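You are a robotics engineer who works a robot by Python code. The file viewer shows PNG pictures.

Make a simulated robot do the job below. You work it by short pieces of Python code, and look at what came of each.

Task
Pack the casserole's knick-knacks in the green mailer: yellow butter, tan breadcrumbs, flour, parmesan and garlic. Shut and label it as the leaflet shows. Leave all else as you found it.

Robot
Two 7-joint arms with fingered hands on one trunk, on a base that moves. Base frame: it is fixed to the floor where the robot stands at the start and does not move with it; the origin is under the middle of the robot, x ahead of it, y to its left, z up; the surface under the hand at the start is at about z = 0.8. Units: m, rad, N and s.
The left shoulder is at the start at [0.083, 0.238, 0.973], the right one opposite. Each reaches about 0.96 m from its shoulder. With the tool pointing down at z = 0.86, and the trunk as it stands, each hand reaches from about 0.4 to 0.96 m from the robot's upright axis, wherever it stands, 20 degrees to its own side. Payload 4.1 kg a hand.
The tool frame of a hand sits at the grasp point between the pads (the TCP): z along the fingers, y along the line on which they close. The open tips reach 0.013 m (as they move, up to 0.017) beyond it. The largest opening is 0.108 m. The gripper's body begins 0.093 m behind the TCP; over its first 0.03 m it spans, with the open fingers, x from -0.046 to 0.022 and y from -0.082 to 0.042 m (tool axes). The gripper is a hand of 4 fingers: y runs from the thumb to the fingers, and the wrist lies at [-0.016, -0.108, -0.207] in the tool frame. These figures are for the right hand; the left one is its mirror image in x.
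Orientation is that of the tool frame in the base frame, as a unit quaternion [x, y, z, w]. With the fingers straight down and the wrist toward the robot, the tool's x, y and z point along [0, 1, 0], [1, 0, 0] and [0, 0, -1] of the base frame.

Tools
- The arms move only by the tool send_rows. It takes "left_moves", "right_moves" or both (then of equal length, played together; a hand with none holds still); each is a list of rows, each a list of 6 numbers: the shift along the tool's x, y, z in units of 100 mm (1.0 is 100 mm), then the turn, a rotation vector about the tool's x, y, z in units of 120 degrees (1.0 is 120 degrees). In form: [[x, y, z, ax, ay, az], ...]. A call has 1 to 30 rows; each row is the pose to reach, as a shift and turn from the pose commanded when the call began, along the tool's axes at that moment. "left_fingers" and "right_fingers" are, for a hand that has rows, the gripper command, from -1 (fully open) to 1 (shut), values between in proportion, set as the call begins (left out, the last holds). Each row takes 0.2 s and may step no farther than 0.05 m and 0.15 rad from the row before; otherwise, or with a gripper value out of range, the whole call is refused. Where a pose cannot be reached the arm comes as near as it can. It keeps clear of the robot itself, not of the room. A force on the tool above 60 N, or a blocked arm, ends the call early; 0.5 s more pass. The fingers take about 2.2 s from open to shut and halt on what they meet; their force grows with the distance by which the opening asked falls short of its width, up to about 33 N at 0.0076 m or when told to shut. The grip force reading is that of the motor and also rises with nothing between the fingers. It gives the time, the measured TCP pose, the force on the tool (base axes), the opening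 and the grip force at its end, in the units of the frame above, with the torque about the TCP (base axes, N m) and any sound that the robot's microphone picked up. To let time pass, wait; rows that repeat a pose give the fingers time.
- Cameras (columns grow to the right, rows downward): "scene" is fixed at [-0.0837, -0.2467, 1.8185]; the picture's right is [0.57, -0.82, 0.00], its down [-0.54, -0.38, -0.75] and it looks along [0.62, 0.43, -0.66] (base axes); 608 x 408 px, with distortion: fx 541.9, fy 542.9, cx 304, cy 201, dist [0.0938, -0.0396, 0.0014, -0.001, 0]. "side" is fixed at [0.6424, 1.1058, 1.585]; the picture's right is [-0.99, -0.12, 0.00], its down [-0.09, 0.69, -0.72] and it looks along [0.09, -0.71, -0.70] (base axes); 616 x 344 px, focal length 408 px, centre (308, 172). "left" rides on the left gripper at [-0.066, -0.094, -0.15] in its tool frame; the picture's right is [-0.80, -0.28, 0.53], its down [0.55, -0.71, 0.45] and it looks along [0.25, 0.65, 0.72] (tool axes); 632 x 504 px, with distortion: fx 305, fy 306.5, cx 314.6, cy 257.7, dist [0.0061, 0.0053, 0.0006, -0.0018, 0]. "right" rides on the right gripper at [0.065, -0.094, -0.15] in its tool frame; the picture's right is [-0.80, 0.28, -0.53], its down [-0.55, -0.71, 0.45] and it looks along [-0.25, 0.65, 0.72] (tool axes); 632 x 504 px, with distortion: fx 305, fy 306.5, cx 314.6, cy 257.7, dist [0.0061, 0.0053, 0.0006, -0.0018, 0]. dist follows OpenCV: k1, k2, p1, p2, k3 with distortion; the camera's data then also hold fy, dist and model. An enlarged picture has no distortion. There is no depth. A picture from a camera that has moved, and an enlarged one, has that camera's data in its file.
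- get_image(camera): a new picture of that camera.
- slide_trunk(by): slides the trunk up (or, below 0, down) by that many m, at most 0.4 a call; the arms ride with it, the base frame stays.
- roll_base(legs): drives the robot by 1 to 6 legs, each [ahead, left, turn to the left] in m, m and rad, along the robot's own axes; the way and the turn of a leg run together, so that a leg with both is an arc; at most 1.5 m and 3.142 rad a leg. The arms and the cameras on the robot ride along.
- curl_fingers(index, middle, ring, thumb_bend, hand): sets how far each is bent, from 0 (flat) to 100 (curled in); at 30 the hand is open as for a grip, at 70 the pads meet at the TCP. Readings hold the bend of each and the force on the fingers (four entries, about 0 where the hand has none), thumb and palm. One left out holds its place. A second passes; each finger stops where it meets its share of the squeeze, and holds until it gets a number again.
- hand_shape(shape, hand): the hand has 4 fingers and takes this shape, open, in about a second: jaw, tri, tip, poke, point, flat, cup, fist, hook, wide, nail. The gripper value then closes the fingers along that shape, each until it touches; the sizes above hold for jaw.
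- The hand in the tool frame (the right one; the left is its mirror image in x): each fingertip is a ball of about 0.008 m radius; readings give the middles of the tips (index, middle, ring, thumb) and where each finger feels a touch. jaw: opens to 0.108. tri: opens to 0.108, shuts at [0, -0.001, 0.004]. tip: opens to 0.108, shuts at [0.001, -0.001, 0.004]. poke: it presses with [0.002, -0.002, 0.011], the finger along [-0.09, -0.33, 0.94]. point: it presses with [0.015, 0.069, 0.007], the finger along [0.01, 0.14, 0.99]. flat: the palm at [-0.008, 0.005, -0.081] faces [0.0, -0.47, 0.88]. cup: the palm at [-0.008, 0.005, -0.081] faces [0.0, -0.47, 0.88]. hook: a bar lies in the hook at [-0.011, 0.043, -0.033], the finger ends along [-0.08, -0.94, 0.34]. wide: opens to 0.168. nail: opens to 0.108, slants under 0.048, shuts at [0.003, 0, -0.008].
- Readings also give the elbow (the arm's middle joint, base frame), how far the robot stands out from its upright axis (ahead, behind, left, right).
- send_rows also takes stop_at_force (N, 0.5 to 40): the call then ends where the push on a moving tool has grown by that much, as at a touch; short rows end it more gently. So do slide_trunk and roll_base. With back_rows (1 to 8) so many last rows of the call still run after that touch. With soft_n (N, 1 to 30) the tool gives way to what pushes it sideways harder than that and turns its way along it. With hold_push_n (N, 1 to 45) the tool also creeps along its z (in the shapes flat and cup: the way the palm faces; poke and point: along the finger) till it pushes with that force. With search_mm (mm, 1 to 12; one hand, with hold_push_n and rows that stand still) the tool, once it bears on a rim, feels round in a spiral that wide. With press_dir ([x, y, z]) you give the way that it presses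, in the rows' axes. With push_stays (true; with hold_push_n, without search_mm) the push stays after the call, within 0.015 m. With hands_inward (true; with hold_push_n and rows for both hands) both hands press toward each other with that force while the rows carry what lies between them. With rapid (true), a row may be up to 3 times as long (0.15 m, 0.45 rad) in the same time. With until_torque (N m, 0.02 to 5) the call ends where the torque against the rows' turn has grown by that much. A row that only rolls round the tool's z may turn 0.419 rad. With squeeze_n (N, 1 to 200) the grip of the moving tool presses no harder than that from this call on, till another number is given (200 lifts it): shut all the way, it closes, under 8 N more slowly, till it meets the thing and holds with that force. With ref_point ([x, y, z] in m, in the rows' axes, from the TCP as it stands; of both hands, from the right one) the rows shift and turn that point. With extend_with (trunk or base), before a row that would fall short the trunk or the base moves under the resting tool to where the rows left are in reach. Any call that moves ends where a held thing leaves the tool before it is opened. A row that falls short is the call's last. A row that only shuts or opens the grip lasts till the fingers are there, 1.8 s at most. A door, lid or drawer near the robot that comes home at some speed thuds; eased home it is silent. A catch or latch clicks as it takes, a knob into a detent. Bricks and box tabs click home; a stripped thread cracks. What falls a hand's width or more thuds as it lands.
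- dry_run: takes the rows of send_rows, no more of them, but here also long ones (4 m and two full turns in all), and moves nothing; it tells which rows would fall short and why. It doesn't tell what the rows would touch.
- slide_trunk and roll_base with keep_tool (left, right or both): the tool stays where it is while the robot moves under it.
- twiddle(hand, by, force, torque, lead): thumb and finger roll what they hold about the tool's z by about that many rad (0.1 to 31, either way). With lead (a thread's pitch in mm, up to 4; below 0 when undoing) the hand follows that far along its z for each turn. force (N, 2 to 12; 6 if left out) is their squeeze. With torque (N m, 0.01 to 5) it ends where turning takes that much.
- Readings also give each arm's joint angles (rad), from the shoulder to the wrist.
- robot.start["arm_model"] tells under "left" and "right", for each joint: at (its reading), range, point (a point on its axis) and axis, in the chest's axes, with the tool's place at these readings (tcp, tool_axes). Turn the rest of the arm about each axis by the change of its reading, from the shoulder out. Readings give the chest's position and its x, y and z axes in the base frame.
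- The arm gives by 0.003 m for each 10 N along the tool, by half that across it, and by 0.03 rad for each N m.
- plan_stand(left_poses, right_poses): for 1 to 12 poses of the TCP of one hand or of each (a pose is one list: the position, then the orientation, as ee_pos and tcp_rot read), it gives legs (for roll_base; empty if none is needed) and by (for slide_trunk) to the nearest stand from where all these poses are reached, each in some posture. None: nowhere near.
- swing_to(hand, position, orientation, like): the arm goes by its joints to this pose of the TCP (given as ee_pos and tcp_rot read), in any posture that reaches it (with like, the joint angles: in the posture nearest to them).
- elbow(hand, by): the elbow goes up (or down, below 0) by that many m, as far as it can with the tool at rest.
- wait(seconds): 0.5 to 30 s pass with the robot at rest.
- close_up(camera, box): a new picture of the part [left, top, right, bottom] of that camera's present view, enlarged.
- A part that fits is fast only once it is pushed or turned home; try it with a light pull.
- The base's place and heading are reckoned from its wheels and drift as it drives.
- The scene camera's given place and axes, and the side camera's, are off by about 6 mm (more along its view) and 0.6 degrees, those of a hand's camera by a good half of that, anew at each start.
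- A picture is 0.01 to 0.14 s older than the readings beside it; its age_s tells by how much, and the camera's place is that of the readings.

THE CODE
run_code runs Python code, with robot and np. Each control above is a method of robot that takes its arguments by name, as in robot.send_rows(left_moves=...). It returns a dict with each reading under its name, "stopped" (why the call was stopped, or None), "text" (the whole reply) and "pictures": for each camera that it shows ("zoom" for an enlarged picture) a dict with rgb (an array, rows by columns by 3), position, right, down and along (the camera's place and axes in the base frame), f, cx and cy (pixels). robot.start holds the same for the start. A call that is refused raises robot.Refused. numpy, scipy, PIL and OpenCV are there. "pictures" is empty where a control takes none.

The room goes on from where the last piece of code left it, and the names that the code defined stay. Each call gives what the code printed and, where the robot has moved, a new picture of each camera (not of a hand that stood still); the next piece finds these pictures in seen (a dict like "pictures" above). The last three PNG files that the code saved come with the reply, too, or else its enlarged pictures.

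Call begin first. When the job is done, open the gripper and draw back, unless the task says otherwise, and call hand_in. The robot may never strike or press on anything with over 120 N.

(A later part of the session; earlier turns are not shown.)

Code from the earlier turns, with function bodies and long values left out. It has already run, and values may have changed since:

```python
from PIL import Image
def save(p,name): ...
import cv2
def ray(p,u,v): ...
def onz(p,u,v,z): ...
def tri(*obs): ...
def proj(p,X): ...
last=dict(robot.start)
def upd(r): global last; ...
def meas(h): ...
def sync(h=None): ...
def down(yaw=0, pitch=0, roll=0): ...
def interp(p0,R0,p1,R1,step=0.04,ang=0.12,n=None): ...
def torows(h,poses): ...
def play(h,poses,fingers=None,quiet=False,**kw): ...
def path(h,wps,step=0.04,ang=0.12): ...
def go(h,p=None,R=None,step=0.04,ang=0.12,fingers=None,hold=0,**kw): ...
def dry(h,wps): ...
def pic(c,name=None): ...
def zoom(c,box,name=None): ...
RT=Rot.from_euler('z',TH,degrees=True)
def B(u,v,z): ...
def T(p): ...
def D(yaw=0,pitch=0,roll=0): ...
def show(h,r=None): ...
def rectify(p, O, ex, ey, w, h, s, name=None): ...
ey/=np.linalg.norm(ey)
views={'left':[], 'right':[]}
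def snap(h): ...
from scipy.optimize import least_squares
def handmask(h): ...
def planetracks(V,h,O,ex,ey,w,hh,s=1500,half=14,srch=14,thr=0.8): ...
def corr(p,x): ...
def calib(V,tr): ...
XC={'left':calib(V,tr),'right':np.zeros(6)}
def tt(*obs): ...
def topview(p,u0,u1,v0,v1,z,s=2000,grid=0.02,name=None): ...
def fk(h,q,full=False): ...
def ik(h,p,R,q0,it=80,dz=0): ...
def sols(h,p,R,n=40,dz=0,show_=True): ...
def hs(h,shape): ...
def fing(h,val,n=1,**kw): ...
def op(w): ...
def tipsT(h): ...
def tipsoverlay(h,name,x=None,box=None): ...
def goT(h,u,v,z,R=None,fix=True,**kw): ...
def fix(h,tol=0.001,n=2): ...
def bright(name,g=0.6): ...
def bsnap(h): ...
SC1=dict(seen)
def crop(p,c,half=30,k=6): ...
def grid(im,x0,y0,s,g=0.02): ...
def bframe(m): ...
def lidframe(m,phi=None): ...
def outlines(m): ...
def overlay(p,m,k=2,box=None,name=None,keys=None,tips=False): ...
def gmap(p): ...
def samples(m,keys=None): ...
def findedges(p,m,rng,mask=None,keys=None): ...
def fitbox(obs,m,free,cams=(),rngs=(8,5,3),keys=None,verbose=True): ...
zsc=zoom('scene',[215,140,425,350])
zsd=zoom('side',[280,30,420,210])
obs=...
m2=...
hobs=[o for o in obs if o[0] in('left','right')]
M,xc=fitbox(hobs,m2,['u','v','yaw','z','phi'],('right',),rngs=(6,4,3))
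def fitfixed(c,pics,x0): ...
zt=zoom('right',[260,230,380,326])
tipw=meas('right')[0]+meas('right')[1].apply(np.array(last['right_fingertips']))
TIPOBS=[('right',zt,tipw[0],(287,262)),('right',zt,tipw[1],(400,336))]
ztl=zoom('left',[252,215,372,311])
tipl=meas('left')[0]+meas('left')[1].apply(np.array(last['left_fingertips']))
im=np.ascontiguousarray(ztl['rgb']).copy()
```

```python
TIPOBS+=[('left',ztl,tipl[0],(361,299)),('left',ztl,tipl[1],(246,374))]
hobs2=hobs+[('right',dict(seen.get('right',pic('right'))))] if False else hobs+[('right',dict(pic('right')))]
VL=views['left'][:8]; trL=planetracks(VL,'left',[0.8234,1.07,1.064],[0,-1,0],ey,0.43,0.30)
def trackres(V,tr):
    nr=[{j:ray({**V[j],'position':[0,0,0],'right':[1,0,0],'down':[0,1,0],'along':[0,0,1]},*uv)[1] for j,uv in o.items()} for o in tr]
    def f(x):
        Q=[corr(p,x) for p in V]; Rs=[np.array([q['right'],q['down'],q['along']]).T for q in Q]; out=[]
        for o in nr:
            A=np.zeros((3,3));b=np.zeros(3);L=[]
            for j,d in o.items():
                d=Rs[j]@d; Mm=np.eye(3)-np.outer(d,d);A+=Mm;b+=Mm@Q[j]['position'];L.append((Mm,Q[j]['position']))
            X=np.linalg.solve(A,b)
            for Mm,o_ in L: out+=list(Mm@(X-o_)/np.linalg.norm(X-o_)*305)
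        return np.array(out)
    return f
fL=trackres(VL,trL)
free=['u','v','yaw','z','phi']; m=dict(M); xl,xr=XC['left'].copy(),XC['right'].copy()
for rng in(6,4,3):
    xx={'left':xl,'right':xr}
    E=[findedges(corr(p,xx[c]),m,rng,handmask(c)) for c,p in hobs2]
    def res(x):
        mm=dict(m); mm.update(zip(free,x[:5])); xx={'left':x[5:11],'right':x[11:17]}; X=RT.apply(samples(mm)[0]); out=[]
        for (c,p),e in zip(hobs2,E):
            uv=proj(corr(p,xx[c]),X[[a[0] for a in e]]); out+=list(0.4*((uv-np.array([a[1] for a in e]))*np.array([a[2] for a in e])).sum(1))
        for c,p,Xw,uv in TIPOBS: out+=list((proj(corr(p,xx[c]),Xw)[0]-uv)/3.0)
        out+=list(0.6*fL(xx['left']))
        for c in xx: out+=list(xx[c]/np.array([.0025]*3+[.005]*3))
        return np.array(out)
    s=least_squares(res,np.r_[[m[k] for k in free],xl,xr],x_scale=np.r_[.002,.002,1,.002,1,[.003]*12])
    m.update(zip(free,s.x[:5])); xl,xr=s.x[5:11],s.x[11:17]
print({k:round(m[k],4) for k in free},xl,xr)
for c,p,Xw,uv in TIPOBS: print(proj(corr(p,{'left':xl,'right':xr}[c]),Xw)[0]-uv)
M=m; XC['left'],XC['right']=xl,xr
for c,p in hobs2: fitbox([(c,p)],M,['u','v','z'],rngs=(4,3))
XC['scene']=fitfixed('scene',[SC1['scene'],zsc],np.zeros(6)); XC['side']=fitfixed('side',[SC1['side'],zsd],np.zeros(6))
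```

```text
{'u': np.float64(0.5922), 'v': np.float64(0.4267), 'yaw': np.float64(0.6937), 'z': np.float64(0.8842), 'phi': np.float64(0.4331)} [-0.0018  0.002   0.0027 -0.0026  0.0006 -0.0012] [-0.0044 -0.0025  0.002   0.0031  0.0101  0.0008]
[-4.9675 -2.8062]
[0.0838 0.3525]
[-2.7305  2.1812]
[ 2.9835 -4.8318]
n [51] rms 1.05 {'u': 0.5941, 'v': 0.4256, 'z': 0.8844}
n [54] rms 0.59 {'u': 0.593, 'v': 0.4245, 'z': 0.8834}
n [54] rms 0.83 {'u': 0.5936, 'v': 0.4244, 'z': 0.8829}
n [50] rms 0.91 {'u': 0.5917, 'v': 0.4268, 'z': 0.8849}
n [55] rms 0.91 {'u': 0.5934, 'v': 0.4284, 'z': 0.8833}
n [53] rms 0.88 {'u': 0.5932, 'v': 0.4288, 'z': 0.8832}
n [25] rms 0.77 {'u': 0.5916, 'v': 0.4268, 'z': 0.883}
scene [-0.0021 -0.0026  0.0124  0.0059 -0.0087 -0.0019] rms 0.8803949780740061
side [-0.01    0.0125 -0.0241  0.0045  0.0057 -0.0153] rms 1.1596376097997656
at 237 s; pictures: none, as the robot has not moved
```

```python
hs('right','point'); hs('left','point')
def mir(h): return 1 if h=='right' else -1
def tipoff(h,i=0): return np.array(last[h+'_fingertips'][i],float)
def tcpfor(h,tipT,R,off=None):
    off=tipoff(h) if off is None else np.array(off)
    return B(*tipT)-R.apply(off)
for h in('right','left'):
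    s=mir(h); vc=M['v']
    for pit in (30,50):
        R=D(90*s,pit)
        dry(h,[(tcpfor(h,(0.62,vc-s*0.25,0.99),R),R),(tcpfor(h,(0.615,vc-s*0.165,0.98),R),R),(tcpfor(h,(0.53,vc-s*0.12,0.98),R),R),(tcpfor(h,(0.555,vc-s*0.06,0.98),R),R)])
zoom('scene',[140,60,260,180],'a.png')
```

```text
point [[0.0141, 0.0706, -0.0006], [-0.0108, -0.0072, -0.0587], [-0.0274, -0.0097, -0.0648], [0.0114, 0.0357, -0.0283]] [26.0, 98.0, 98.0, 94.0]
point [[-0.015, 0.0713, -0.0019], [0.011, -0.008, -0.0591], [0.0277, -0.0104, -0.0612], [-0.0108, 0.0361, -0.0282]] [25.0, 98.0, 96.0, 94.0]
right hand would fall short: row 1, 2, 3, 4 (row 1: joint 1, 5 at its end (1 is at the shoulder); short by 0.082 m and 0.524 rad; another posture of the arm reaches the last pose; with extend_with the robot looks for a place from which the rows are in reach)
right fingertips at the last pose, as now bent (base frame): [[0.641, 0.178, 0.982], [0.636, 0.08, 0.998], [0.65, 0.07, 1.002], [0.631, 0.136, 0.991]]
right hand would fall short: row 1, 2, 3, 4 (row 1: joint 1, 5 at its end (1 is at the shoulder); short by 0.11 m and 0.75 rad; another posture of the arm reaches the last pose; with extend_with the robot looks for a place from which the rows are in reach)
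right fingertips at the last pose, as now bent (base frame): [[0.641, 0.178, 0.982], [0.636, 0.08, 0.964], [0.65, 0.069, 0.966], [0.631, 0.136, 0.975]]
every row is in reach
left fingertips at the last pose, as now bent (base frame): [[0.678, 0.294, 0.981], [0.732, 0.379, 0.99], [0.748, 0.378, 0.991], [0.695, 0.335, 0.985]]
every row is in reach
left fingertips at the last pose, as now bent (base frame): [[0.678, 0.294, 0.981], [0.731, 0.377, 0.957], [0.748, 0.376, 0.956], [0.695, 0.334, 0.97]]
at 240 s; pictures: scene, right, left, side, a.png
```

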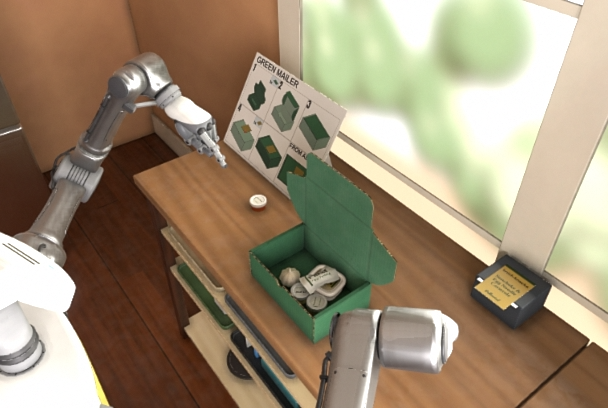

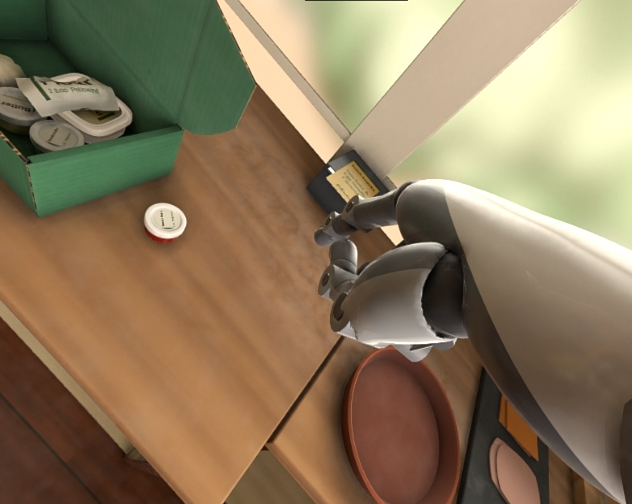

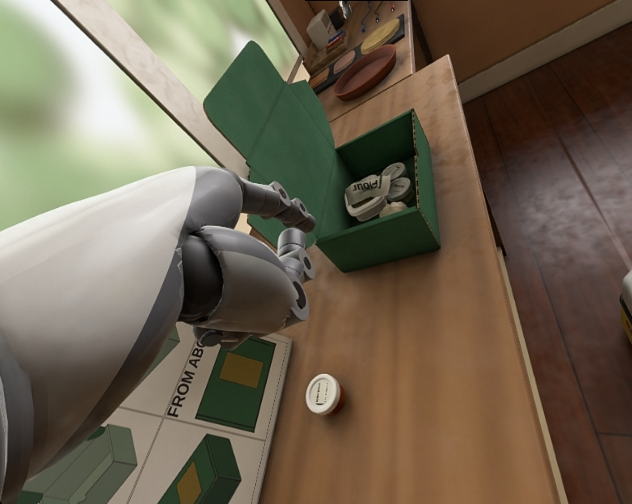

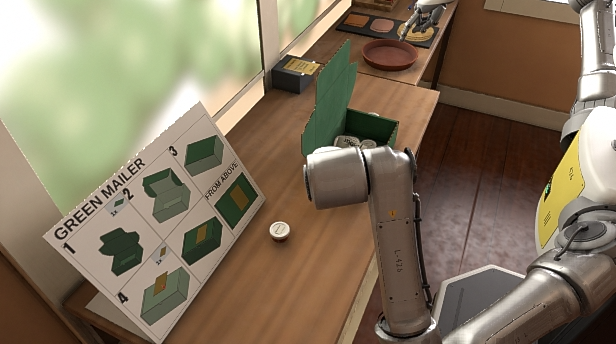

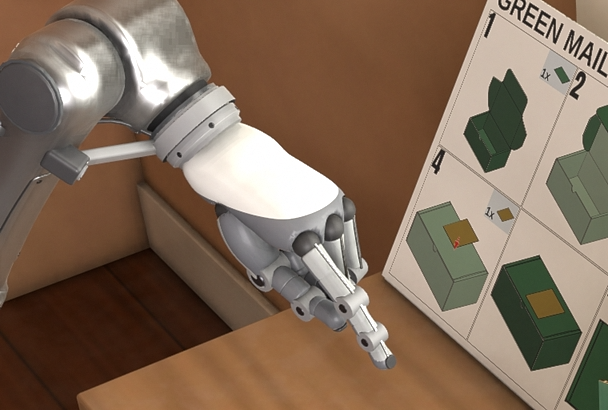

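```python
print(last['right_joint angles'],T(last['right_elbow']),last['left_joint angles'],T(last['left_elbow']),last['chest position'])
vc=M['v']
for h in('right','left'):
    s=mir(h)
    for yaw,pit in((90,40),(70,40),(70,20)):
        R=D(yaw*s,pit); print(h,yaw,pit)
        for tp in ((0.62,vc-s*0.22,0.99),(0.55,vc-s*0.06,0.98)):
            so=sols(h,tcpfor(h,tp,R),R,n=16,show_=False)
            for mm,q in so[:3]: print('   ',tp[0],'margin %.2f'%mm,q.round(2),T(fk(h,q,True)[2][3]).round(2))
```

```text
[-0.618, 2.122, 1.04, 1.951, 1.943, -1.072, 0.372] [ 0.0418 -0.1363  1.1684] [0.916, 1.162, 0.084, 1.866, 1.939, -1.724, -0.175] [0.1955 0.9822 0.943 ] [0.0362, 0.4348, 0.9676]
right 90 40
    0.62 margin 0.38 [ 1.48  0.95 -1.75  0.6   0.21  1.63  1.39] [ 0.31 -0.01  1.01]
    0.62 margin 0.35 [ 1.33  0.9  -0.6   0.73  2.45 -1.66 -1.22] [ 0.31 -0.02  0.99]
    0.62 margin 0.26 [ 1.24  0.8  -0.21  0.79  2.13 -1.75 -1.1 ] [ 0.32 -0.    0.96]
    0.55 margin 1.00 [ 1.36  1.07 -1.36  1.34 -0.09  1.01  1.56] [ 0.28 -0.06  1.  ]
    0.55 margin 0.90 [ 1.17  0.96 -0.95  1.26 -0.45  1.11  1.79] [ 0.29 -0.05  0.94]
    0.55 margin 0.70 [ 1.03  0.75 -0.49  1.18 -0.89  1.31  2.  ] [ 0.3  -0.    0.87]
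right 70 40
    0.62 margin 0.81 [ 1.53  1.31 -1.76  1.31  0.26  0.96  1.36] [ 0.22 -0.11  1.06]
    0.62 margin 0.77 [ 0.95  0.98 -0.44  1.07 -0.83  1.23  1.97] [ 0.25 -0.08  0.9 ]
    0.62 margin 0.77 [ 0.95  0.98 -0.43  1.07 -0.84  1.24  1.98] [ 0.26 -0.08  0.9 ]
    0.55 margin 0.69 [ 0.91  0.97 -0.56  1.58 -1.    0.82  2.31] [ 0.25 -0.08  0.88]
    0.55 margin 0.69 [ 1.47  1.3  -1.58  1.82  0.23  0.42  1.37] [ 0.22 -0.11  1.05]
    0.55 margin 0.65 [ 1.6   1.31 -1.74  1.87  0.45  0.42  1.17] [ 0.22 -0.1   1.08]
right 70 20
    0.62 margin 0.70 [ 1.28  1.13 -0.91  1.02 -0.8   1.3   2.05] [ 0.26 -0.08  1.  ]
    0.62 margin 0.32 [ 1.61  1.27 -1.28  1.31  2.54 -1.09 -0.92] [ 0.23 -0.09  1.09]
    0.62 margin 0.30 [ 1.12  0.79 -0.02  0.95 -1.56  1.71  2.19] [ 0.31 -0.02  0.92]
    0.55 margin 0.51 [ 1.27  1.1  -0.88  1.5  -1.02  1.    2.49] [ 0.27 -0.07  0.99]
    0.55 margin 0.41 [ 0.99  0.62 -0.08  1.88  1.48 -1.6  -0.13] [0.31 0.03 0.85]
    0.55 margin 0.09 [ 2.07  1.22 -1.86  1.77  2.77 -0.56 -0.83] [ 0.22 -0.04  1.19]
left 90 40
    0.62 margin 0.33 [ 1.48  0.9  -1.8   0.53  0.26  1.68  1.37] [0.32 0.85 1.01]
    0.62 margin 0.31 [ 1.35  0.87 -0.58  0.66  2.43 -1.7  -1.25] [0.32 0.86 1.  ]
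    0.62 margin 0.24 [ 1.27  0.79 -0.25  0.72  2.15 -1.76 -1.15] [0.32 0.85 0.97]
    0.55 margin 0.98 [ 1.35  1.06 -1.35  1.32 -0.1   1.03  1.55] [0.28 0.91 1.  ]
    0.55 margin 0.84 [ 1.12  0.9  -0.83  1.22 -0.57  1.17  1.84] [0.29 0.89 0.92]
    0.55 margin 0.69 [ 1.03  0.75 -0.5   1.16 -0.87  1.32  1.98] [0.3  0.85 0.87]
left 70 40
    0.62 margin 0.77 [ 0.96  0.98 -0.47  1.05 -0.8   1.24  1.94] [0.25 0.93 0.9 ]
    0.62 margin 0.75 [ 0.96  0.96 -0.43  1.04 -0.84  1.26  1.95] [0.25 0.92 0.9 ]
    0.62 margin 0.75 [ 1.55  1.29 -1.82  1.29  0.31  0.98  1.32] [0.22 0.95 1.07]
    0.55 margin 0.72 [ 0.9   0.96 -0.56  1.56 -0.98  0.83  2.28] [0.24 0.93 0.88]
    0.55 margin 0.70 [ 1.48  1.3  -1.6   1.82  0.26  0.44  1.33] [0.22 0.96 1.06]
    0.55 margin 0.66 [ 1.58  1.31 -1.73  1.85  0.43  0.44  1.18] [0.22 0.95 1.08]
left 70 20
    0.62 margin 0.68 [ 1.27  1.11 -0.88  0.99 -0.82  1.33  2.03] [0.26 0.93 1.  ]
    0.62 margin 0.32 [ 1.59  1.26 -1.26  1.29  2.54 -1.11 -0.93] [0.23 0.94 1.09]
    0.62 margin 0.29 [ 1.12  0.78 -0.02  0.93 -1.57  1.72  2.16] [0.31 0.86 0.92]
    0.55 margin 0.54 [ 1.25  1.09 -0.87  1.49 -1.02  1.01  2.47] [0.26 0.93 0.99]
    0.55 margin 0.40 [ 0.99  0.61 -0.07  1.87  1.48 -1.61 -0.15] [0.31 0.82 0.84]
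    0.55 margin 0.11 [ 2.04  1.23 -1.82  1.76  2.75 -0.58 -0.84] [0.22 0.9  1.19]
at 240 s; pictures: none, as the robot has not moved
```

```python
go('right',B(0.45,-0.08,1.12),D(25,10))
R=D(55,40); P=B(0.45,-0.06,1.12)
so=sols('right',P,R,n=30)
r=upd(robot.swing_to(hand='right',position=list(P),orientation=list(R.as_quat()),like=[1.4,1.6,-1.4,1.5,-0.1,0.7,1.7])); sync('right'); show('right',r); print(last['right_joint angles'],T(last['right_elbow']))
```

```text
right t 242.2 T [ 0.4525 -0.0797  1.1248] cmd-meas [-0.0025 -0.0003 -0.0048] dang 0.014 F(T) [0.1 0.3 0.5] open 0.0 grip 0.1 stop None
margin 0.74 [ 0.91  1.82 -0.78  1.31 -0.09  1.21  1.86] elbow [ 0.03 -0.18  1.08]
margin 0.71 [ 0.63  1.62 -0.19  1.21 -0.44  1.3   2.09] elbow [ 0.07 -0.19  1.02]
margin 0.56 [ 0.62  1.47  0.33  1.47  2.31 -1.39 -0.52] elbow [ 0.09 -0.18  0.98]
margin 0.55 [ 0.7   1.42  0.09  1.16 -0.8   1.46  2.27] elbow [ 0.12 -0.18  0.97]
margin 0.53 [-0.48  2.03  0.37  1.28  0.21  1.2   1.67] elbow [ 0.02 -0.16  1.13]
margin 0.39 [ 0.76  1.23  0.52  1.52  2.03 -1.62 -0.36] elbow [ 0.15 -0.16  0.93]
margin 0.37 [-0.78  2.01  0.74  1.25  0.13  1.2   1.71] elbow [ 0.02 -0.16  1.12]
margin 0.36 [ 0.8   1.24  0.32  1.13 -1.11  1.64  2.39] elbow [ 0.16 -0.15  0.94]
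right t 246.9 T [ 0.4494 -0.0597  1.1201] cmd-meas [0. 0. 0.] dang 0.000 F(T) [-0.5  0.2 -0.1] open 0.0 grip 0.0 stop None
[1.613, 1.874, -1.569, 1.356, 0.002, 1.187, 1.773] [ 0.0235 -0.171   1.1029]
at 247 s; pictures: scene, right, left, side
```

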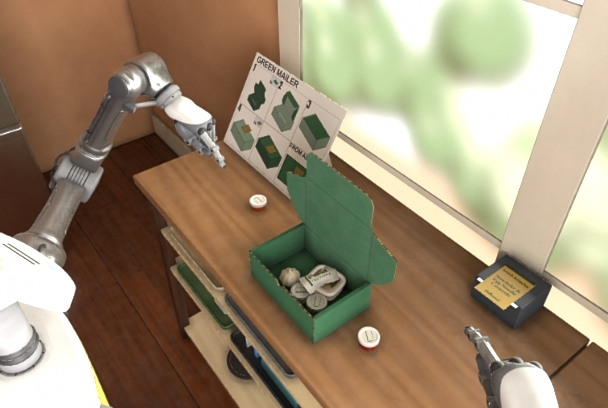

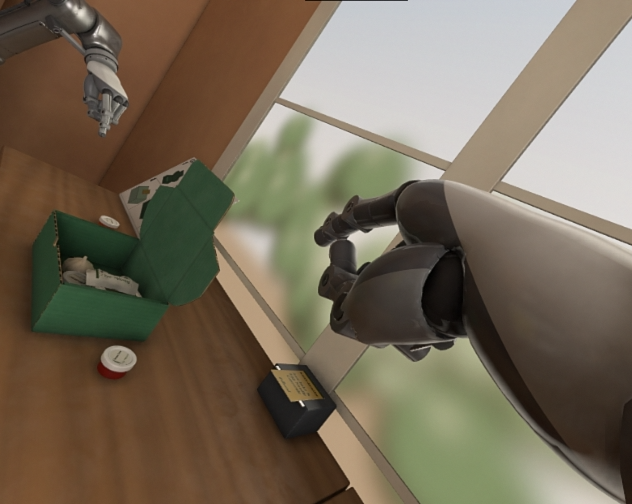

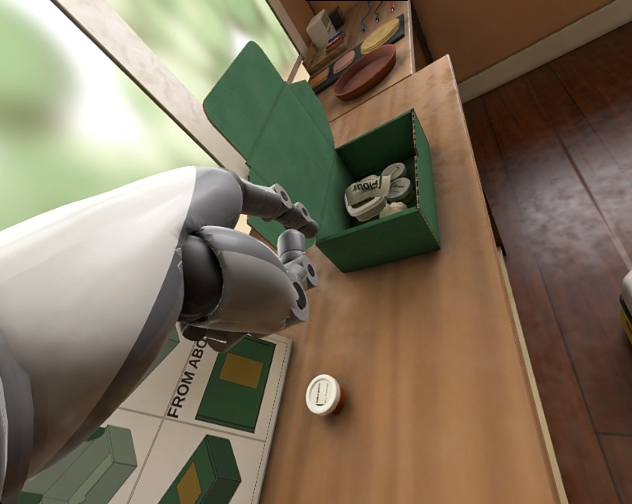

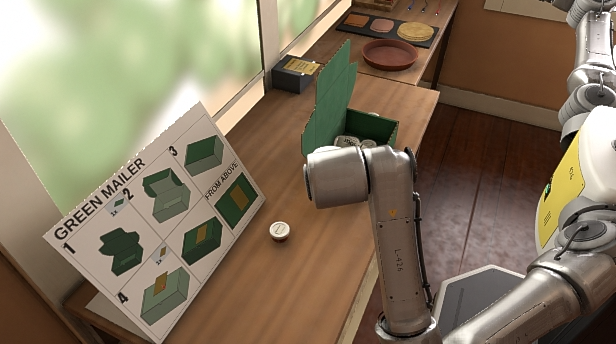

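```python
go('left',B(0.44,0.9,1.14),D(-50,15))
R=D(-55,40); P=B(0.44,0.9,1.14)
r=upd(robot.swing_to(hand='left',position=list(P),orientation=list(R.as_quat()),like=[1.5,1.8,-1.5,1.4,0,1.1,1.7])); sync('left'); show('left',r); print(last['left_joint angles'],T(last['left_elbow']))
OFF={'right':np.array([0.0143,0.071,-0.001]),'left':np.array([-0.0147,0.071,-0.0015])}
print(tipoff('right'),tipoff('left'))
def tipT(h): return tipsT(h)[0]
def tp(h,tip,R): return (B(*tip)-R.apply(OFF[h]),R)
def gotip(h,tip,R,**kw): 
    r=go(h,*tp(h,tip,R),**kw); print('   tip',tipT(h),'ff',last[h+'_finger forces']); return r
RR=D(75,40); RL=D(-75,40)
dry('right',[tp('right',(0.6,0.15,1.02),RR),tp('right',(0.62,0.2,0.98),RR),tp('right',(0.615,0.255,0.98),RR),tp('right',(0.53,0.31,0.98),RR),tp('right',(0.555,0.37,0.98),RR)])
dry('left',[tp('left',(0.45,0.6,1.02),RL),tp('left',(0.57,0.45,1.01),RL)])
```

```text
left t 248.5 T [0.4405 0.8986 1.1401] cmd-meas [-0.0005  0.0014 -0.0001] dang 0.006 F(T) [ 0.6 -0.1  0.7] open 0.1039 grip 0.1 stop None
left t 252.4 T [0.4397 0.9014 1.1395] cmd-meas [0. 0. 0.] dang 0.000 F(T) [ 0.2 -0.4  0.8] open 0.1039 grip 0.2 stop None
[2.018, 1.871, -1.937, 1.368, -0.021, 1.185, 1.813] [0.0154 1.0193 1.1166]
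[0.0142 0.0671 0.0006] [-0.0145  0.0681  0.0001]
every row is in reach
right fingertips at the last pose, as now bent (base frame): [[0.639, 0.18, 0.975], [0.609, 0.085, 0.974], [0.619, 0.072, 0.977], [0.619, 0.141, 0.976]]
every row is in reach
left fingertips at the last pose, as now bent (base frame): [[0.68, 0.254, 1.007], [0.71, 0.35, 1.005], [0.727, 0.355, 1.008], [0.686, 0.3, 1.008]]
at 252 s; pictures: scene, left, side
```

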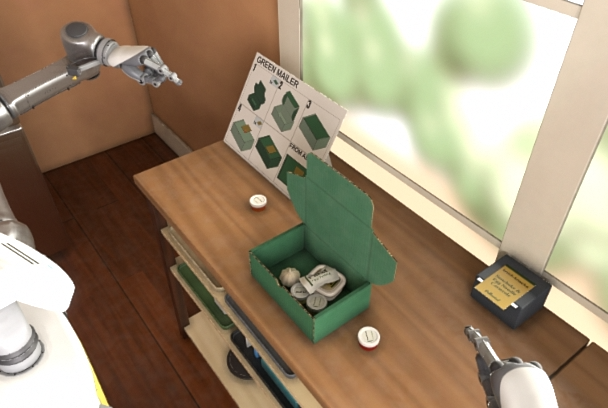

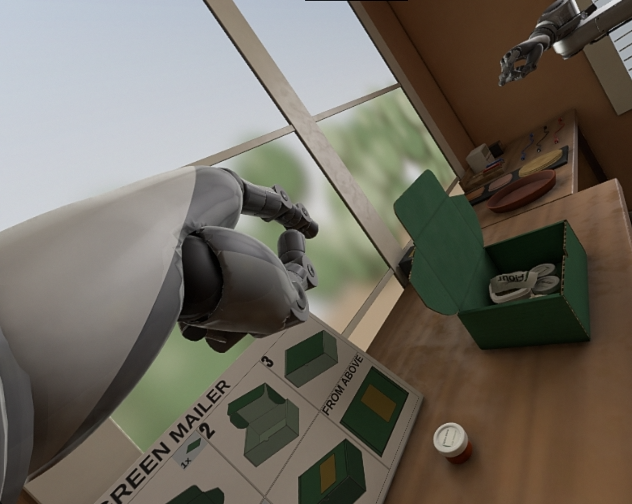

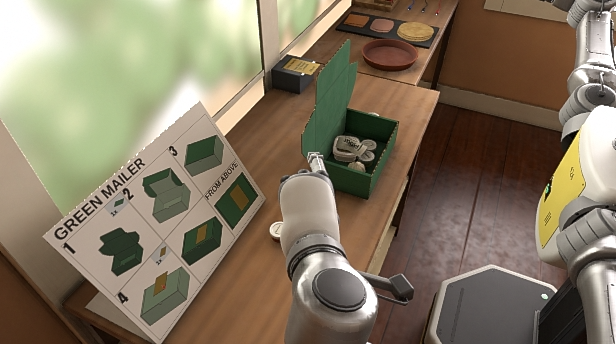

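```python
OFF={'right':np.array([0.0142,0.0671,0.0006]),'left':np.array([-0.0145,0.0681,0.0001])}
gotip('left',(0.46,0.62,1.05),D(-60,25))
gotip('right',(0.60,0.14,1.02),RR)
gotip('right',(0.625,0.20,0.98),RR,step=0.02)
gotip('right',(0.62,0.258,0.98),RR,step=0.01); fix('right')
print(tipT('right'),last['right_joint angles'])
def state(free=('phi','tau','dl','dr'),cams=('scene','side'),show_=True,m=None,rngs=(6,4,3)):
    global ZS,ZD
    ZS=zoom('scene',[215,140,425,350]); ZD=zoom('side',[280,30,420,210])
    m=m or M
    a=overlay(corr(ZS,XC['scene']),m,1.5); b=overlay(corr(ZD,XC['side']),m,1.78)
    hh=min(a.shape[0],b.shape[0]); Image.fromarray(np.hstack([a[:hh,100:830],b[:hh,250:900]])).save('s.png')
state()
```

```text
left t 254.4 T [0.441  0.6801 1.0216] cmd-meas [ 0.0007  0.0007 -0.0003] dang 0.002 F(T) [0.2 0.5 0.2] open 0.1039 grip 0.1 stop None
   tip [0.4592 0.6193 1.0503] ff [0.0, 0.0, 0.1, 0.1, 0.0, 0.0]
right t 256.8 T [0.6024 0.0841 0.9768] cmd-meas [-0.0021  0.0022  0.0005] dang 0.008 F(T) [-0.3 -0.2  0.2] open 0.0 grip 0.2 stop None
   tip [0.6021 0.1381 1.0191] ff [0.0, 0.0, 0.0, 0.0, 0.0, 0.0]
right t 258.7 T [0.6246 0.1437 0.9369] cmd-meas [0.0007 0.0026 0.0004] dang 0.007 F(T) [-0.7  0.1 -0.6] open 0.0 grip 0.2 stop None
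   tip [0.6242 0.1977 0.9792] ff [0.0, 0.0, 0.0, 0.0, 0.1, 0.0]
right t 260.3 T [0.6202 0.2025 0.9385] cmd-meas [ 0.0001  0.0018 -0.0012] dang 0.009 F(T) [-0.4 -0.1  0. ] open 0.0 grip 0.1 stop None
   tip [0.62   0.2566 0.9807] ff [0.1, 0.1, 0.0, 0.1, 0.1, 0.1]
right t 261.8 T [0.6211 0.2042 0.9372] cmd-meas [-0.0008  0.0001  0.0001] dang 0.002 F(T) [-0.1 -0.3  0.2] open 0.0 grip 0.2 stop None
[0.6209 0.2579 0.9799] [1.443, 1.218, -1.602, 1.278, 0.147, 0.965, 1.417]
at 262 s; pictures: scene, right, left, side, s.png
```

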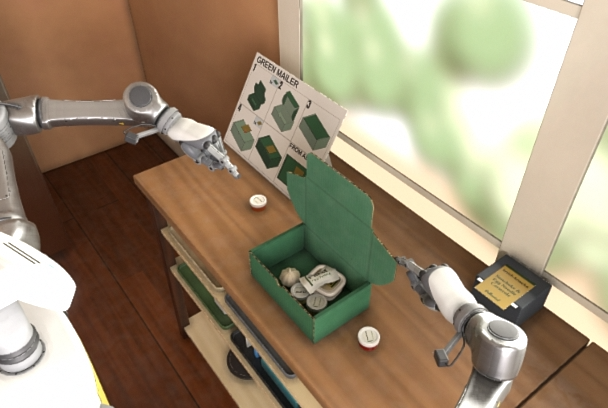

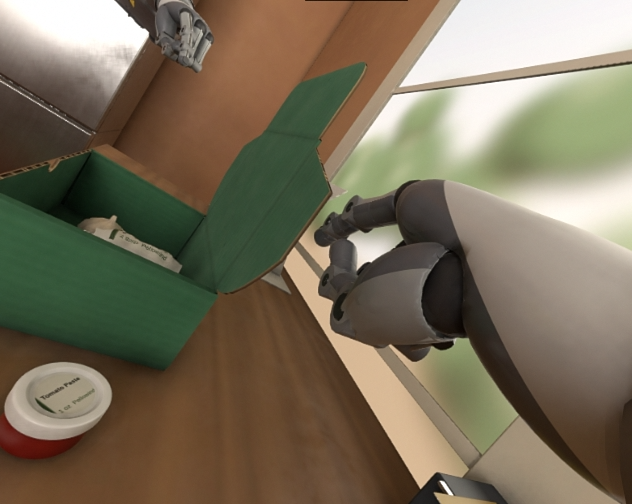

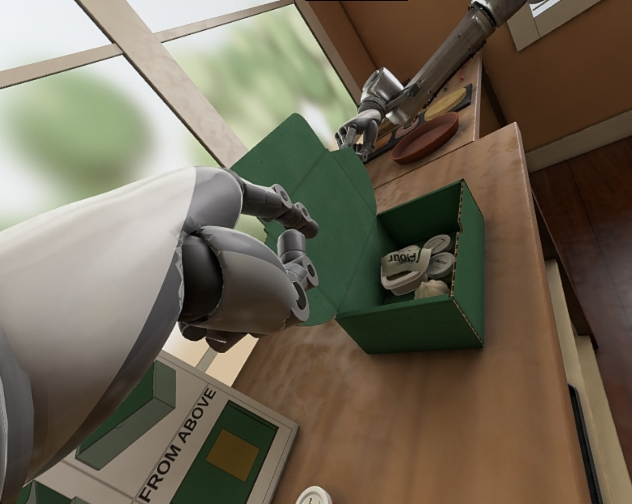

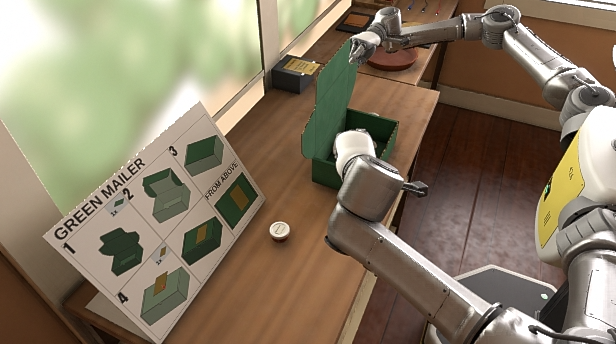

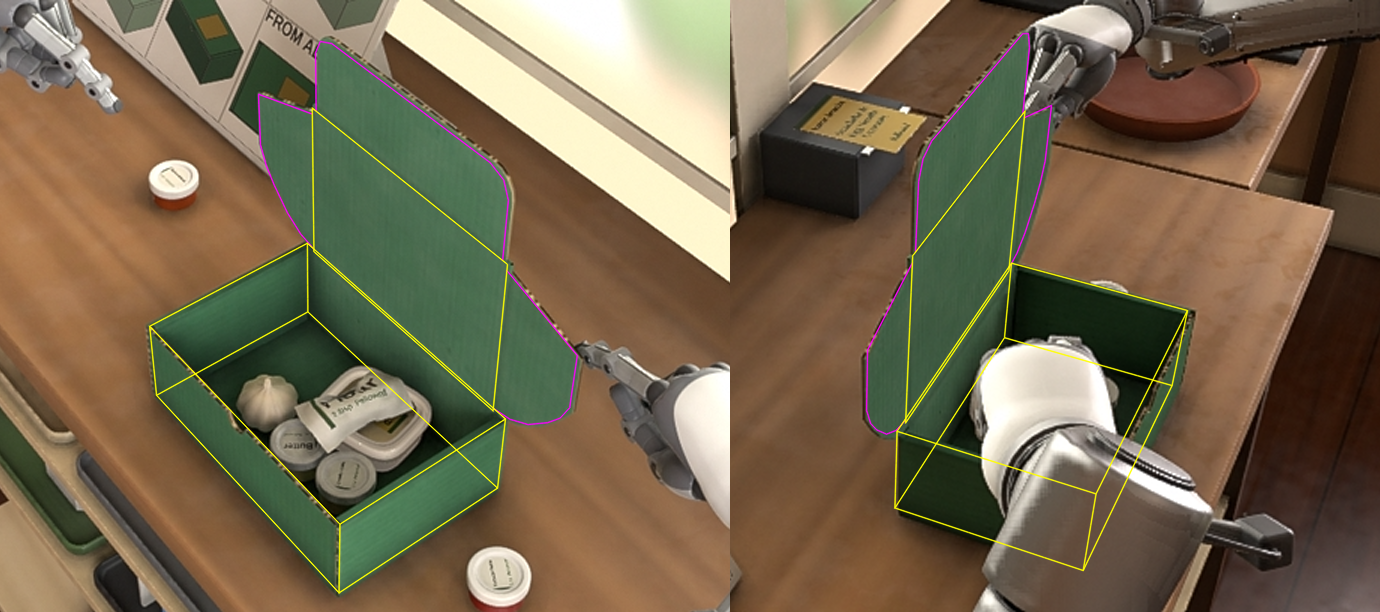

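```python
for u,v in((0.605,0.259),(0.595,0.260),(0.583,0.262)):
    gotip('right',(u,v,0.98),RR,step=0.004,hold=2)
state()
```

```text
right t 263.3 T [0.6049 0.2062 0.9372] cmd-meas [ 0.0004 -0.0009  0.0001] dang 0.002 F(T) [-0.2 -0.5  0.1] open 0.1036 grip 0.0 stop None
   tip [0.6038 0.2601 0.9813] ff [0.4, 0.0, 0.1, 0.0, 0.0, 0.2]
right t 264.4 T [0.5968 0.2065 0.9374] cmd-meas [-0.0015 -0.0002 -0.0001] dang 0.002 F(T) [0.5 0.5 1.1] open 0.0 grip 0.0 stop None
   tip [0.5957 0.2604 0.9815] ff [0.5, 0.1, 0.0, 0.1, 0.0, 0.1]
right t 266.0 T [0.584  0.2081 0.9363] cmd-meas [-0.0007  0.0002  0.001 ] dang 0.002 F(T) [0.2 0.7 0.5] open 0.1036 grip 0.1 stop None
   tip [0.583  0.261  0.9788] ff [0.5, 0.0, 0.0, 0.0, 0.0, 0.0]
at 266 s; pictures: scene, right, side, s.png
```

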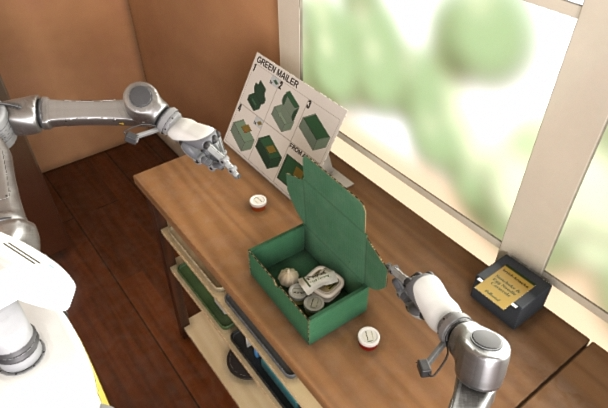

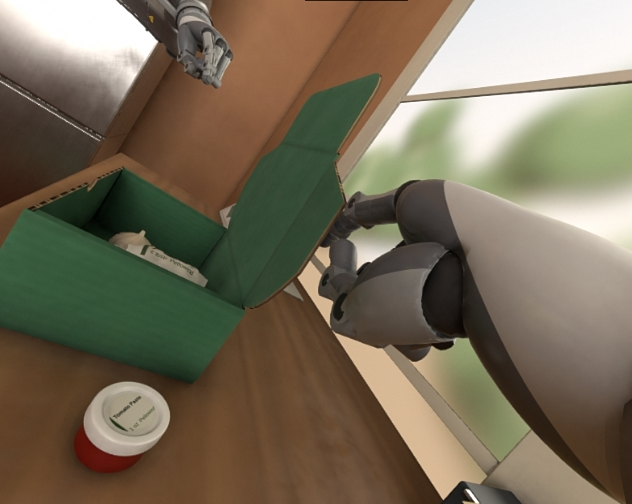

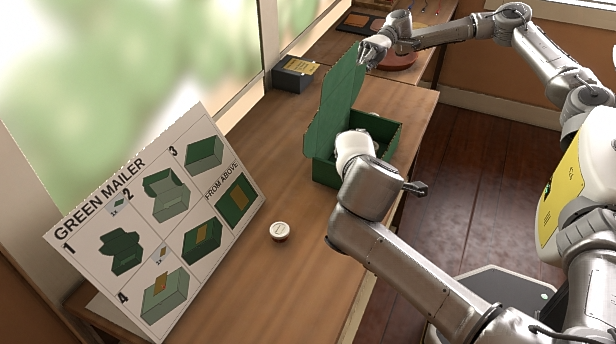

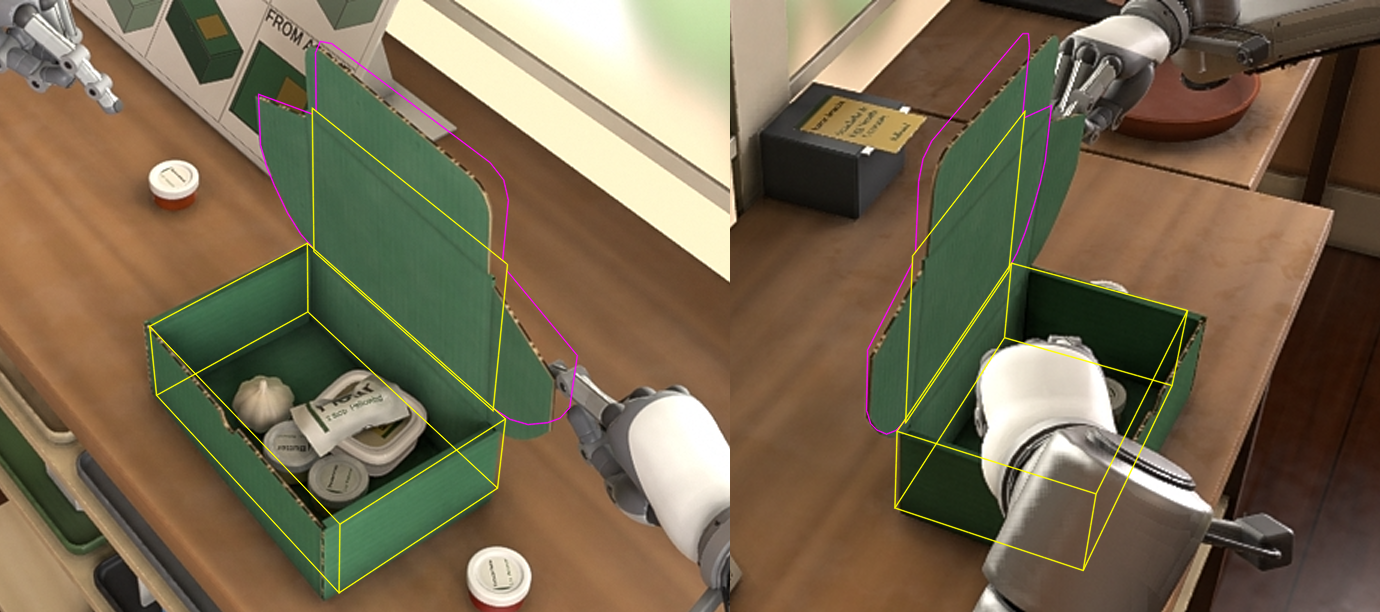

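```python
def fitnow(free=('u','v','yaw','phi','tau','dl','dr'),cams=('scene','side','left','right'),m=None,rngs=(10,7,4,3),keys=None):
    global ZS,ZD,OBS
    OBS=[]
    ZS=zoom('scene',[215,140,425,350]); ZD=zoom('side',[280,30,420,210])
    if 'scene' in cams: OBS.append(('scene',ZS))
    if 'side' in cams: OBS.append(('side',ZD))
    for h in('left','right'):
        if h in cams: OBS.append((h,dict(pic(h))))
    mm,_=fitbox(OBS,m or M,list(free),rngs=rngs,keys=keys)
    sheet(mm); return mm
def sheet(m):
    a=overlay(corr(ZS,XC['scene']),m,1.5); b=overlay(corr(ZD,XC['side']),m,1.78)
    hh=min(a.shape[0],b.shape[0]); top=np.hstack([a[:hh,100:830],b[:hh,250:900]])
    hp=[overlay(corr(p,XC[c]),m,1.09) for c,p in OBS if c in('left','right')]
    if hp:
        bot=np.zeros((hp[0].shape[0],top.shape[1],3),np.uint8); x=np.hstack(hp); bot[:,:min(x.shape[1],top.shape[1])]=x[:,:top.shape[1]]; top=np.vstack([top,bot])
    Image.fromarray(top).save('s.png')
m0=dict(M); m0.update(u=0.586,yaw=-2.5,phi=3)
m_push=fitnow(m=m0)
gotip('right',(0.62,0.25,0.98),RR,step=0.01); gotip('right',(0.62,0.2,0.98),RR,step=0.02)
M=fitnow(m=m_push)
```

```text
n [64, 52, 52, 61] rms 1.08 {'u': 0.5864, 'v': 0.4236, 'yaw': -2.0795, 'phi': 3.7204, 'tau': -1.1304, 'dl': -1.1656, 'dr': 6.0137}
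right t 267.2 T [0.6211 0.1964 0.9365] cmd-meas [-0.0008 -0.0001  0.0008] dang 0.002 F(T) [-0.2  0.4 -0.1] open 0.0 grip 0.0 stop None
   tip [0.6199 0.2505 0.9791] ff [0.0, 0.0, 0.1, 0.0, 0.0, 0.0]
right t 268.1 T [0.6215 0.1463 0.9368] cmd-meas [-0.0012  0.      0.0005] dang 0.003 F(T) [-0.1  0.1 -0.2] open 0.0 grip 0.0 stop None
   tip [0.6202 0.2004 0.9794] ff [0.0, 0.1, 0.1, 0.0, 0.0, 0.0]
n [64, 52, 52, 64] rms 1.04 {'u': 0.5865, 'v': 0.4237, 'yaw': -2.063, 'phi': 1.9677, 'tau': -1.1778, 'dl': -0.8734, 'dr': 2.6441}
at 268 s; pictures: scene, right, side, s.png
```

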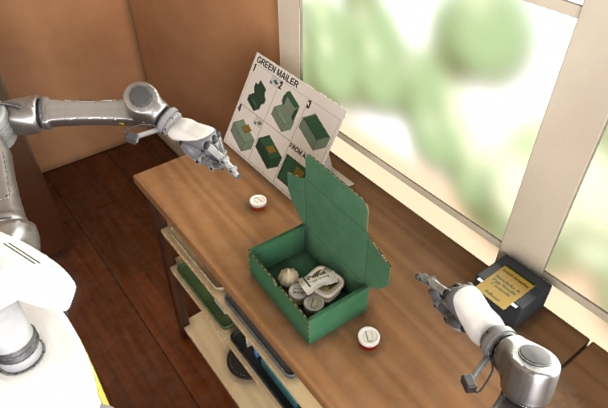

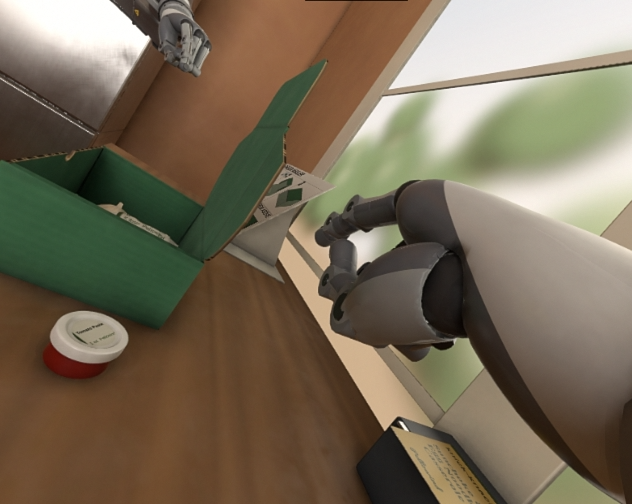

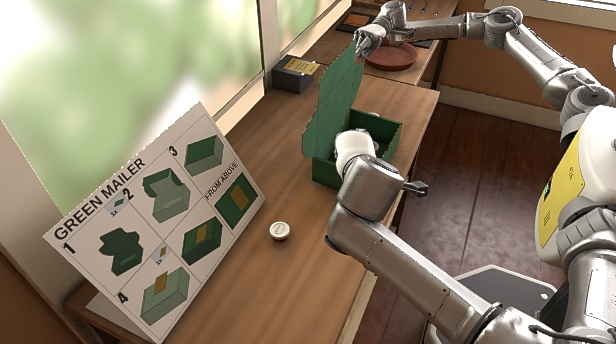

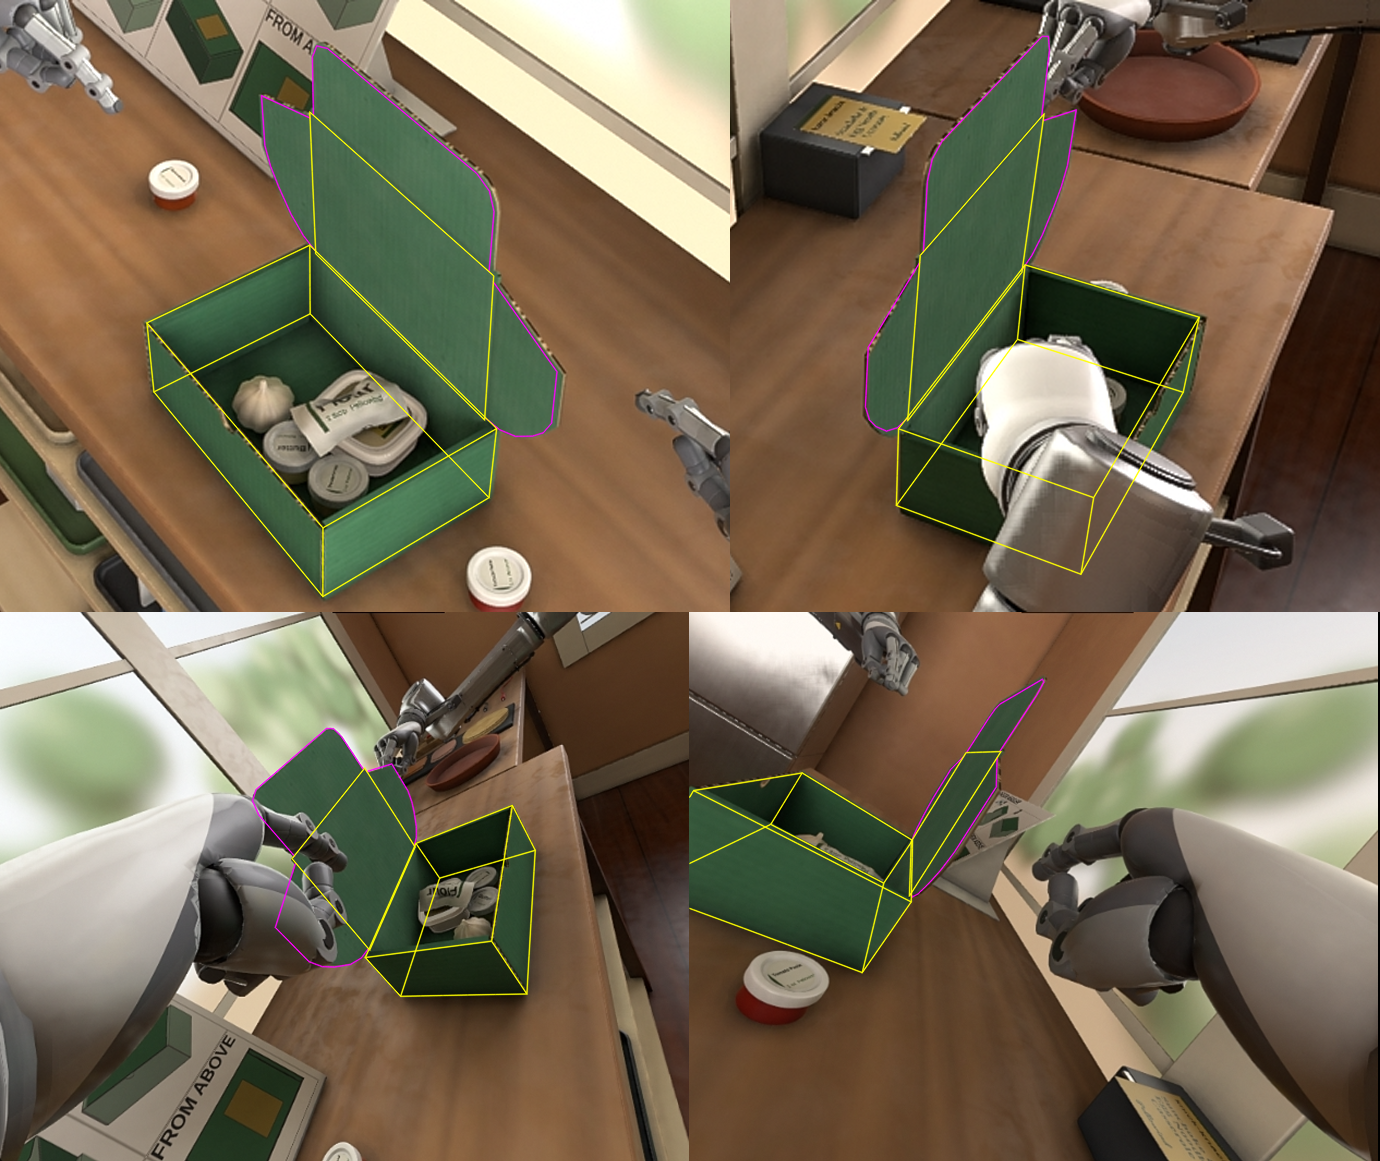

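```python
def lidpt(m,bv,el,nn=0.):
    O,e,n,b=lidframe(m); return O+b*bv+e*el+n*nn
print(lidpt(M,-0.035,0.171))
for roll in(0,-20,-35):
  for pit in (0,):
    R=D(-2,pit,roll); print('roll',roll)
    so=sols('left',B(*lidpt(M,-0.035,0.171)),R,n=30,show_=False)
    for mm,q in so[:6]: print('   margin %.2f'%mm,q.round(2),T(fk('left',q,True)[2][3]).round(2))
print(last['left_joint angles'])
dry('left',[(B(0.5,0.5,1.2),D(-30,10,-20)),(B(0.58,0.39,1.15),D(-2,0,-20)),(B(0.58,0.39,1.055),D(-2,0,-20))])
```

```text
[0.5793 0.3889 1.0551]
roll 0
   margin 0.60 [ 2.06  0.67 -1.42  1.56  1.5  -1.41  1.32] [0.31 0.71 1.2 ]
   margin 0.45 [ 1.94  0.6  -1.14  1.12 -1.79  1.56 -2.24] [0.33 0.69 1.16]
   margin 0.43 [ 2.41  0.58 -2.14  1.16 -0.96  1.01 -2.35] [0.24 0.65 1.29]
   margin 0.34 [ 2.58  0.5  -2.22  1.51  2.15 -0.82  1.14] [0.2  0.61 1.32]
   margin 0.34 [ 1.85  0.55 -0.95  1.13 -1.95  1.67 -2.27] [0.35 0.69 1.13]
   margin 0.27 [ 1.79  0.55 -0.99  1.54  1.21 -1.74  1.25] [0.35 0.69 1.11]
roll -20
   margin 0.73 [ 1.85  0.79 -1.19  1.69  1.41 -1.28  1.47] [0.32 0.77 1.14]
   margin 0.63 [ 1.78  0.72 -1.    1.27 -1.73  1.37 -2.09] [0.34 0.75 1.12]
   margin 0.45 [ 2.35  0.75 -2.11  1.32 -0.85  0.74 -2.28] [0.25 0.72 1.28]
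   margin 0.44 [ 2.48  0.72 -2.12  1.67  2.01 -0.6   1.36] [0.22 0.7  1.31]
   margin 0.34 [ 1.57  0.56 -0.71  1.67  1.12 -1.67  1.35] [0.36 0.73 1.04]
   margin 0.34 [ 1.58  0.53 -0.52  1.29 -2.1   1.67 -2.19] [0.36 0.72 1.04]
roll -35
   margin 1.01 [ 1.85  0.88 -1.3   1.38 -1.43  0.96 -1.99] [0.31 0.8  1.15]
   margin 0.80 [ 1.64  0.78 -0.89  1.37 -1.7   1.21 -1.99] [0.34 0.79 1.08]
   margin 0.73 [ 1.61  0.8  -0.94  1.78  1.29 -1.22  1.57] [0.34 0.8  1.07]
   margin 0.60 [ 2.22  0.89 -1.97  1.42 -0.9   0.58 -2.19] [0.26 0.78 1.24]
   margin 0.43 [ 1.42  0.52 -0.35  1.39 -2.1   1.58 -2.11] [0.36 0.74 0.98]
   margin 0.38 [ 1.4   0.47 -0.27  1.39 -2.16  1.63 -2.14] [0.37 0.72 0.97]
[2.056, 1.728, -1.99, 1.909, -0.325, 0.682, 2.063]
left hand would fall short: row 2, 3 (row 2: joint 3, 7 at its end (1 is at the shoulder); short by 0.107 m and 0.367 rad; another posture of the arm reaches the last pose; with extend_with the robot looks for a place from which the rows are in reach)
left fingertips at the last pose, as now bent (base frame): [[0.73, 0.156, 1.06], [0.674, 0.225, 1.108], [0.678, 0.241, 1.108], [0.703, 0.181, 1.086]]
at 268 s; pictures: scene, side
```

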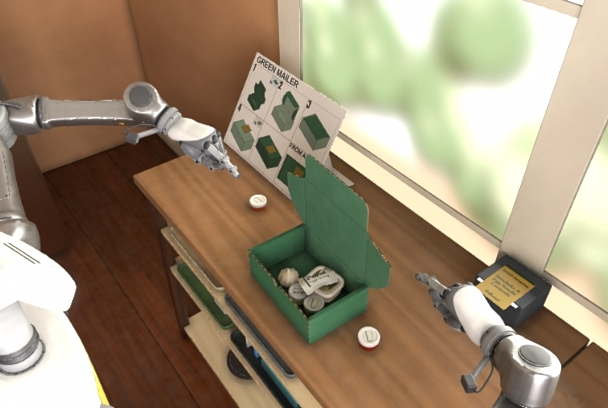

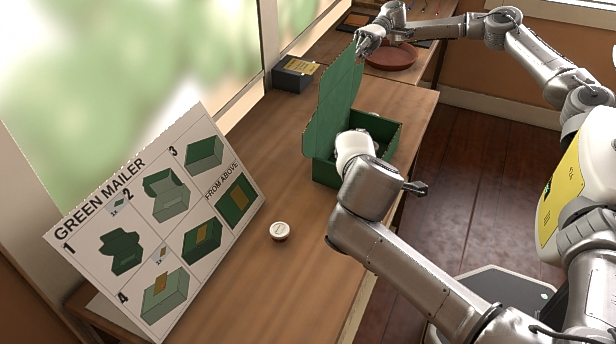

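```python
def swing(h,P,R,like):
    r=upd(robot.swing_to(hand=h,position=list(map(float,P)),orientation=list(map(float,R.as_quat())),like=like)); sync(h); show(h,r); print('   q',last[h+'_joint angles'],'elbow',T(last[h+'_elbow'])); return r
go('left',B(0.44,0.88,1.17),D(-55,30))
swing('left',B(0.45,0.85,1.19),D(-15,5),[1.9,1.4,-1.1,1.8,1.8,-1.4,0.6])
hs('left','jaw')
RH=D(M['yaw'],M['phi']*1.0,0)
c=lidpt(M,-0.04,0.171); print(c)
dry('left',[(B(0.52,0.6,1.19),RH),(B(c[0],c[1],1.17),RH),(B(*c),RH)])
```

```text
left t 270.1 T [0.441  0.8806 1.1697] cmd-meas [-0.001  -0.0006  0.0003] dang 0.005 F(T) [-0.  -0.6  0.9] open 0.1039 grip 0.0 stop None
left t 273.7 T [0.4504 0.8487 1.1895] cmd-meas [0. 0. 0.] dang 0.000 F(T) [ 0.5  0.1 -0.4] open 0.1039 grip 0.0 stop None
   q [2.019, 1.646, -1.178, 1.695, 1.881, -1.513, 0.351] elbow [0.0796 0.9902 1.1645]
jaw [[-0.0089, 0.0622, 0.003], [0.0099, 0.0538, 0.0039], [0.0276, 0.0538, 0.0026], [0.0071, -0.0559, 0.0029]] [31.0, 35.0, 36.0, 33.0]
[0.5792 0.3839 1.0551]
every row is in reach
left fingertips at the last pose, as now bent (base frame): [[0.724, 0.161, 1.053], [0.726, 0.181, 1.052], [0.735, 0.196, 1.054], [0.618, 0.216, 1.05]]
at 275 s; pictures: scene, left, side
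```

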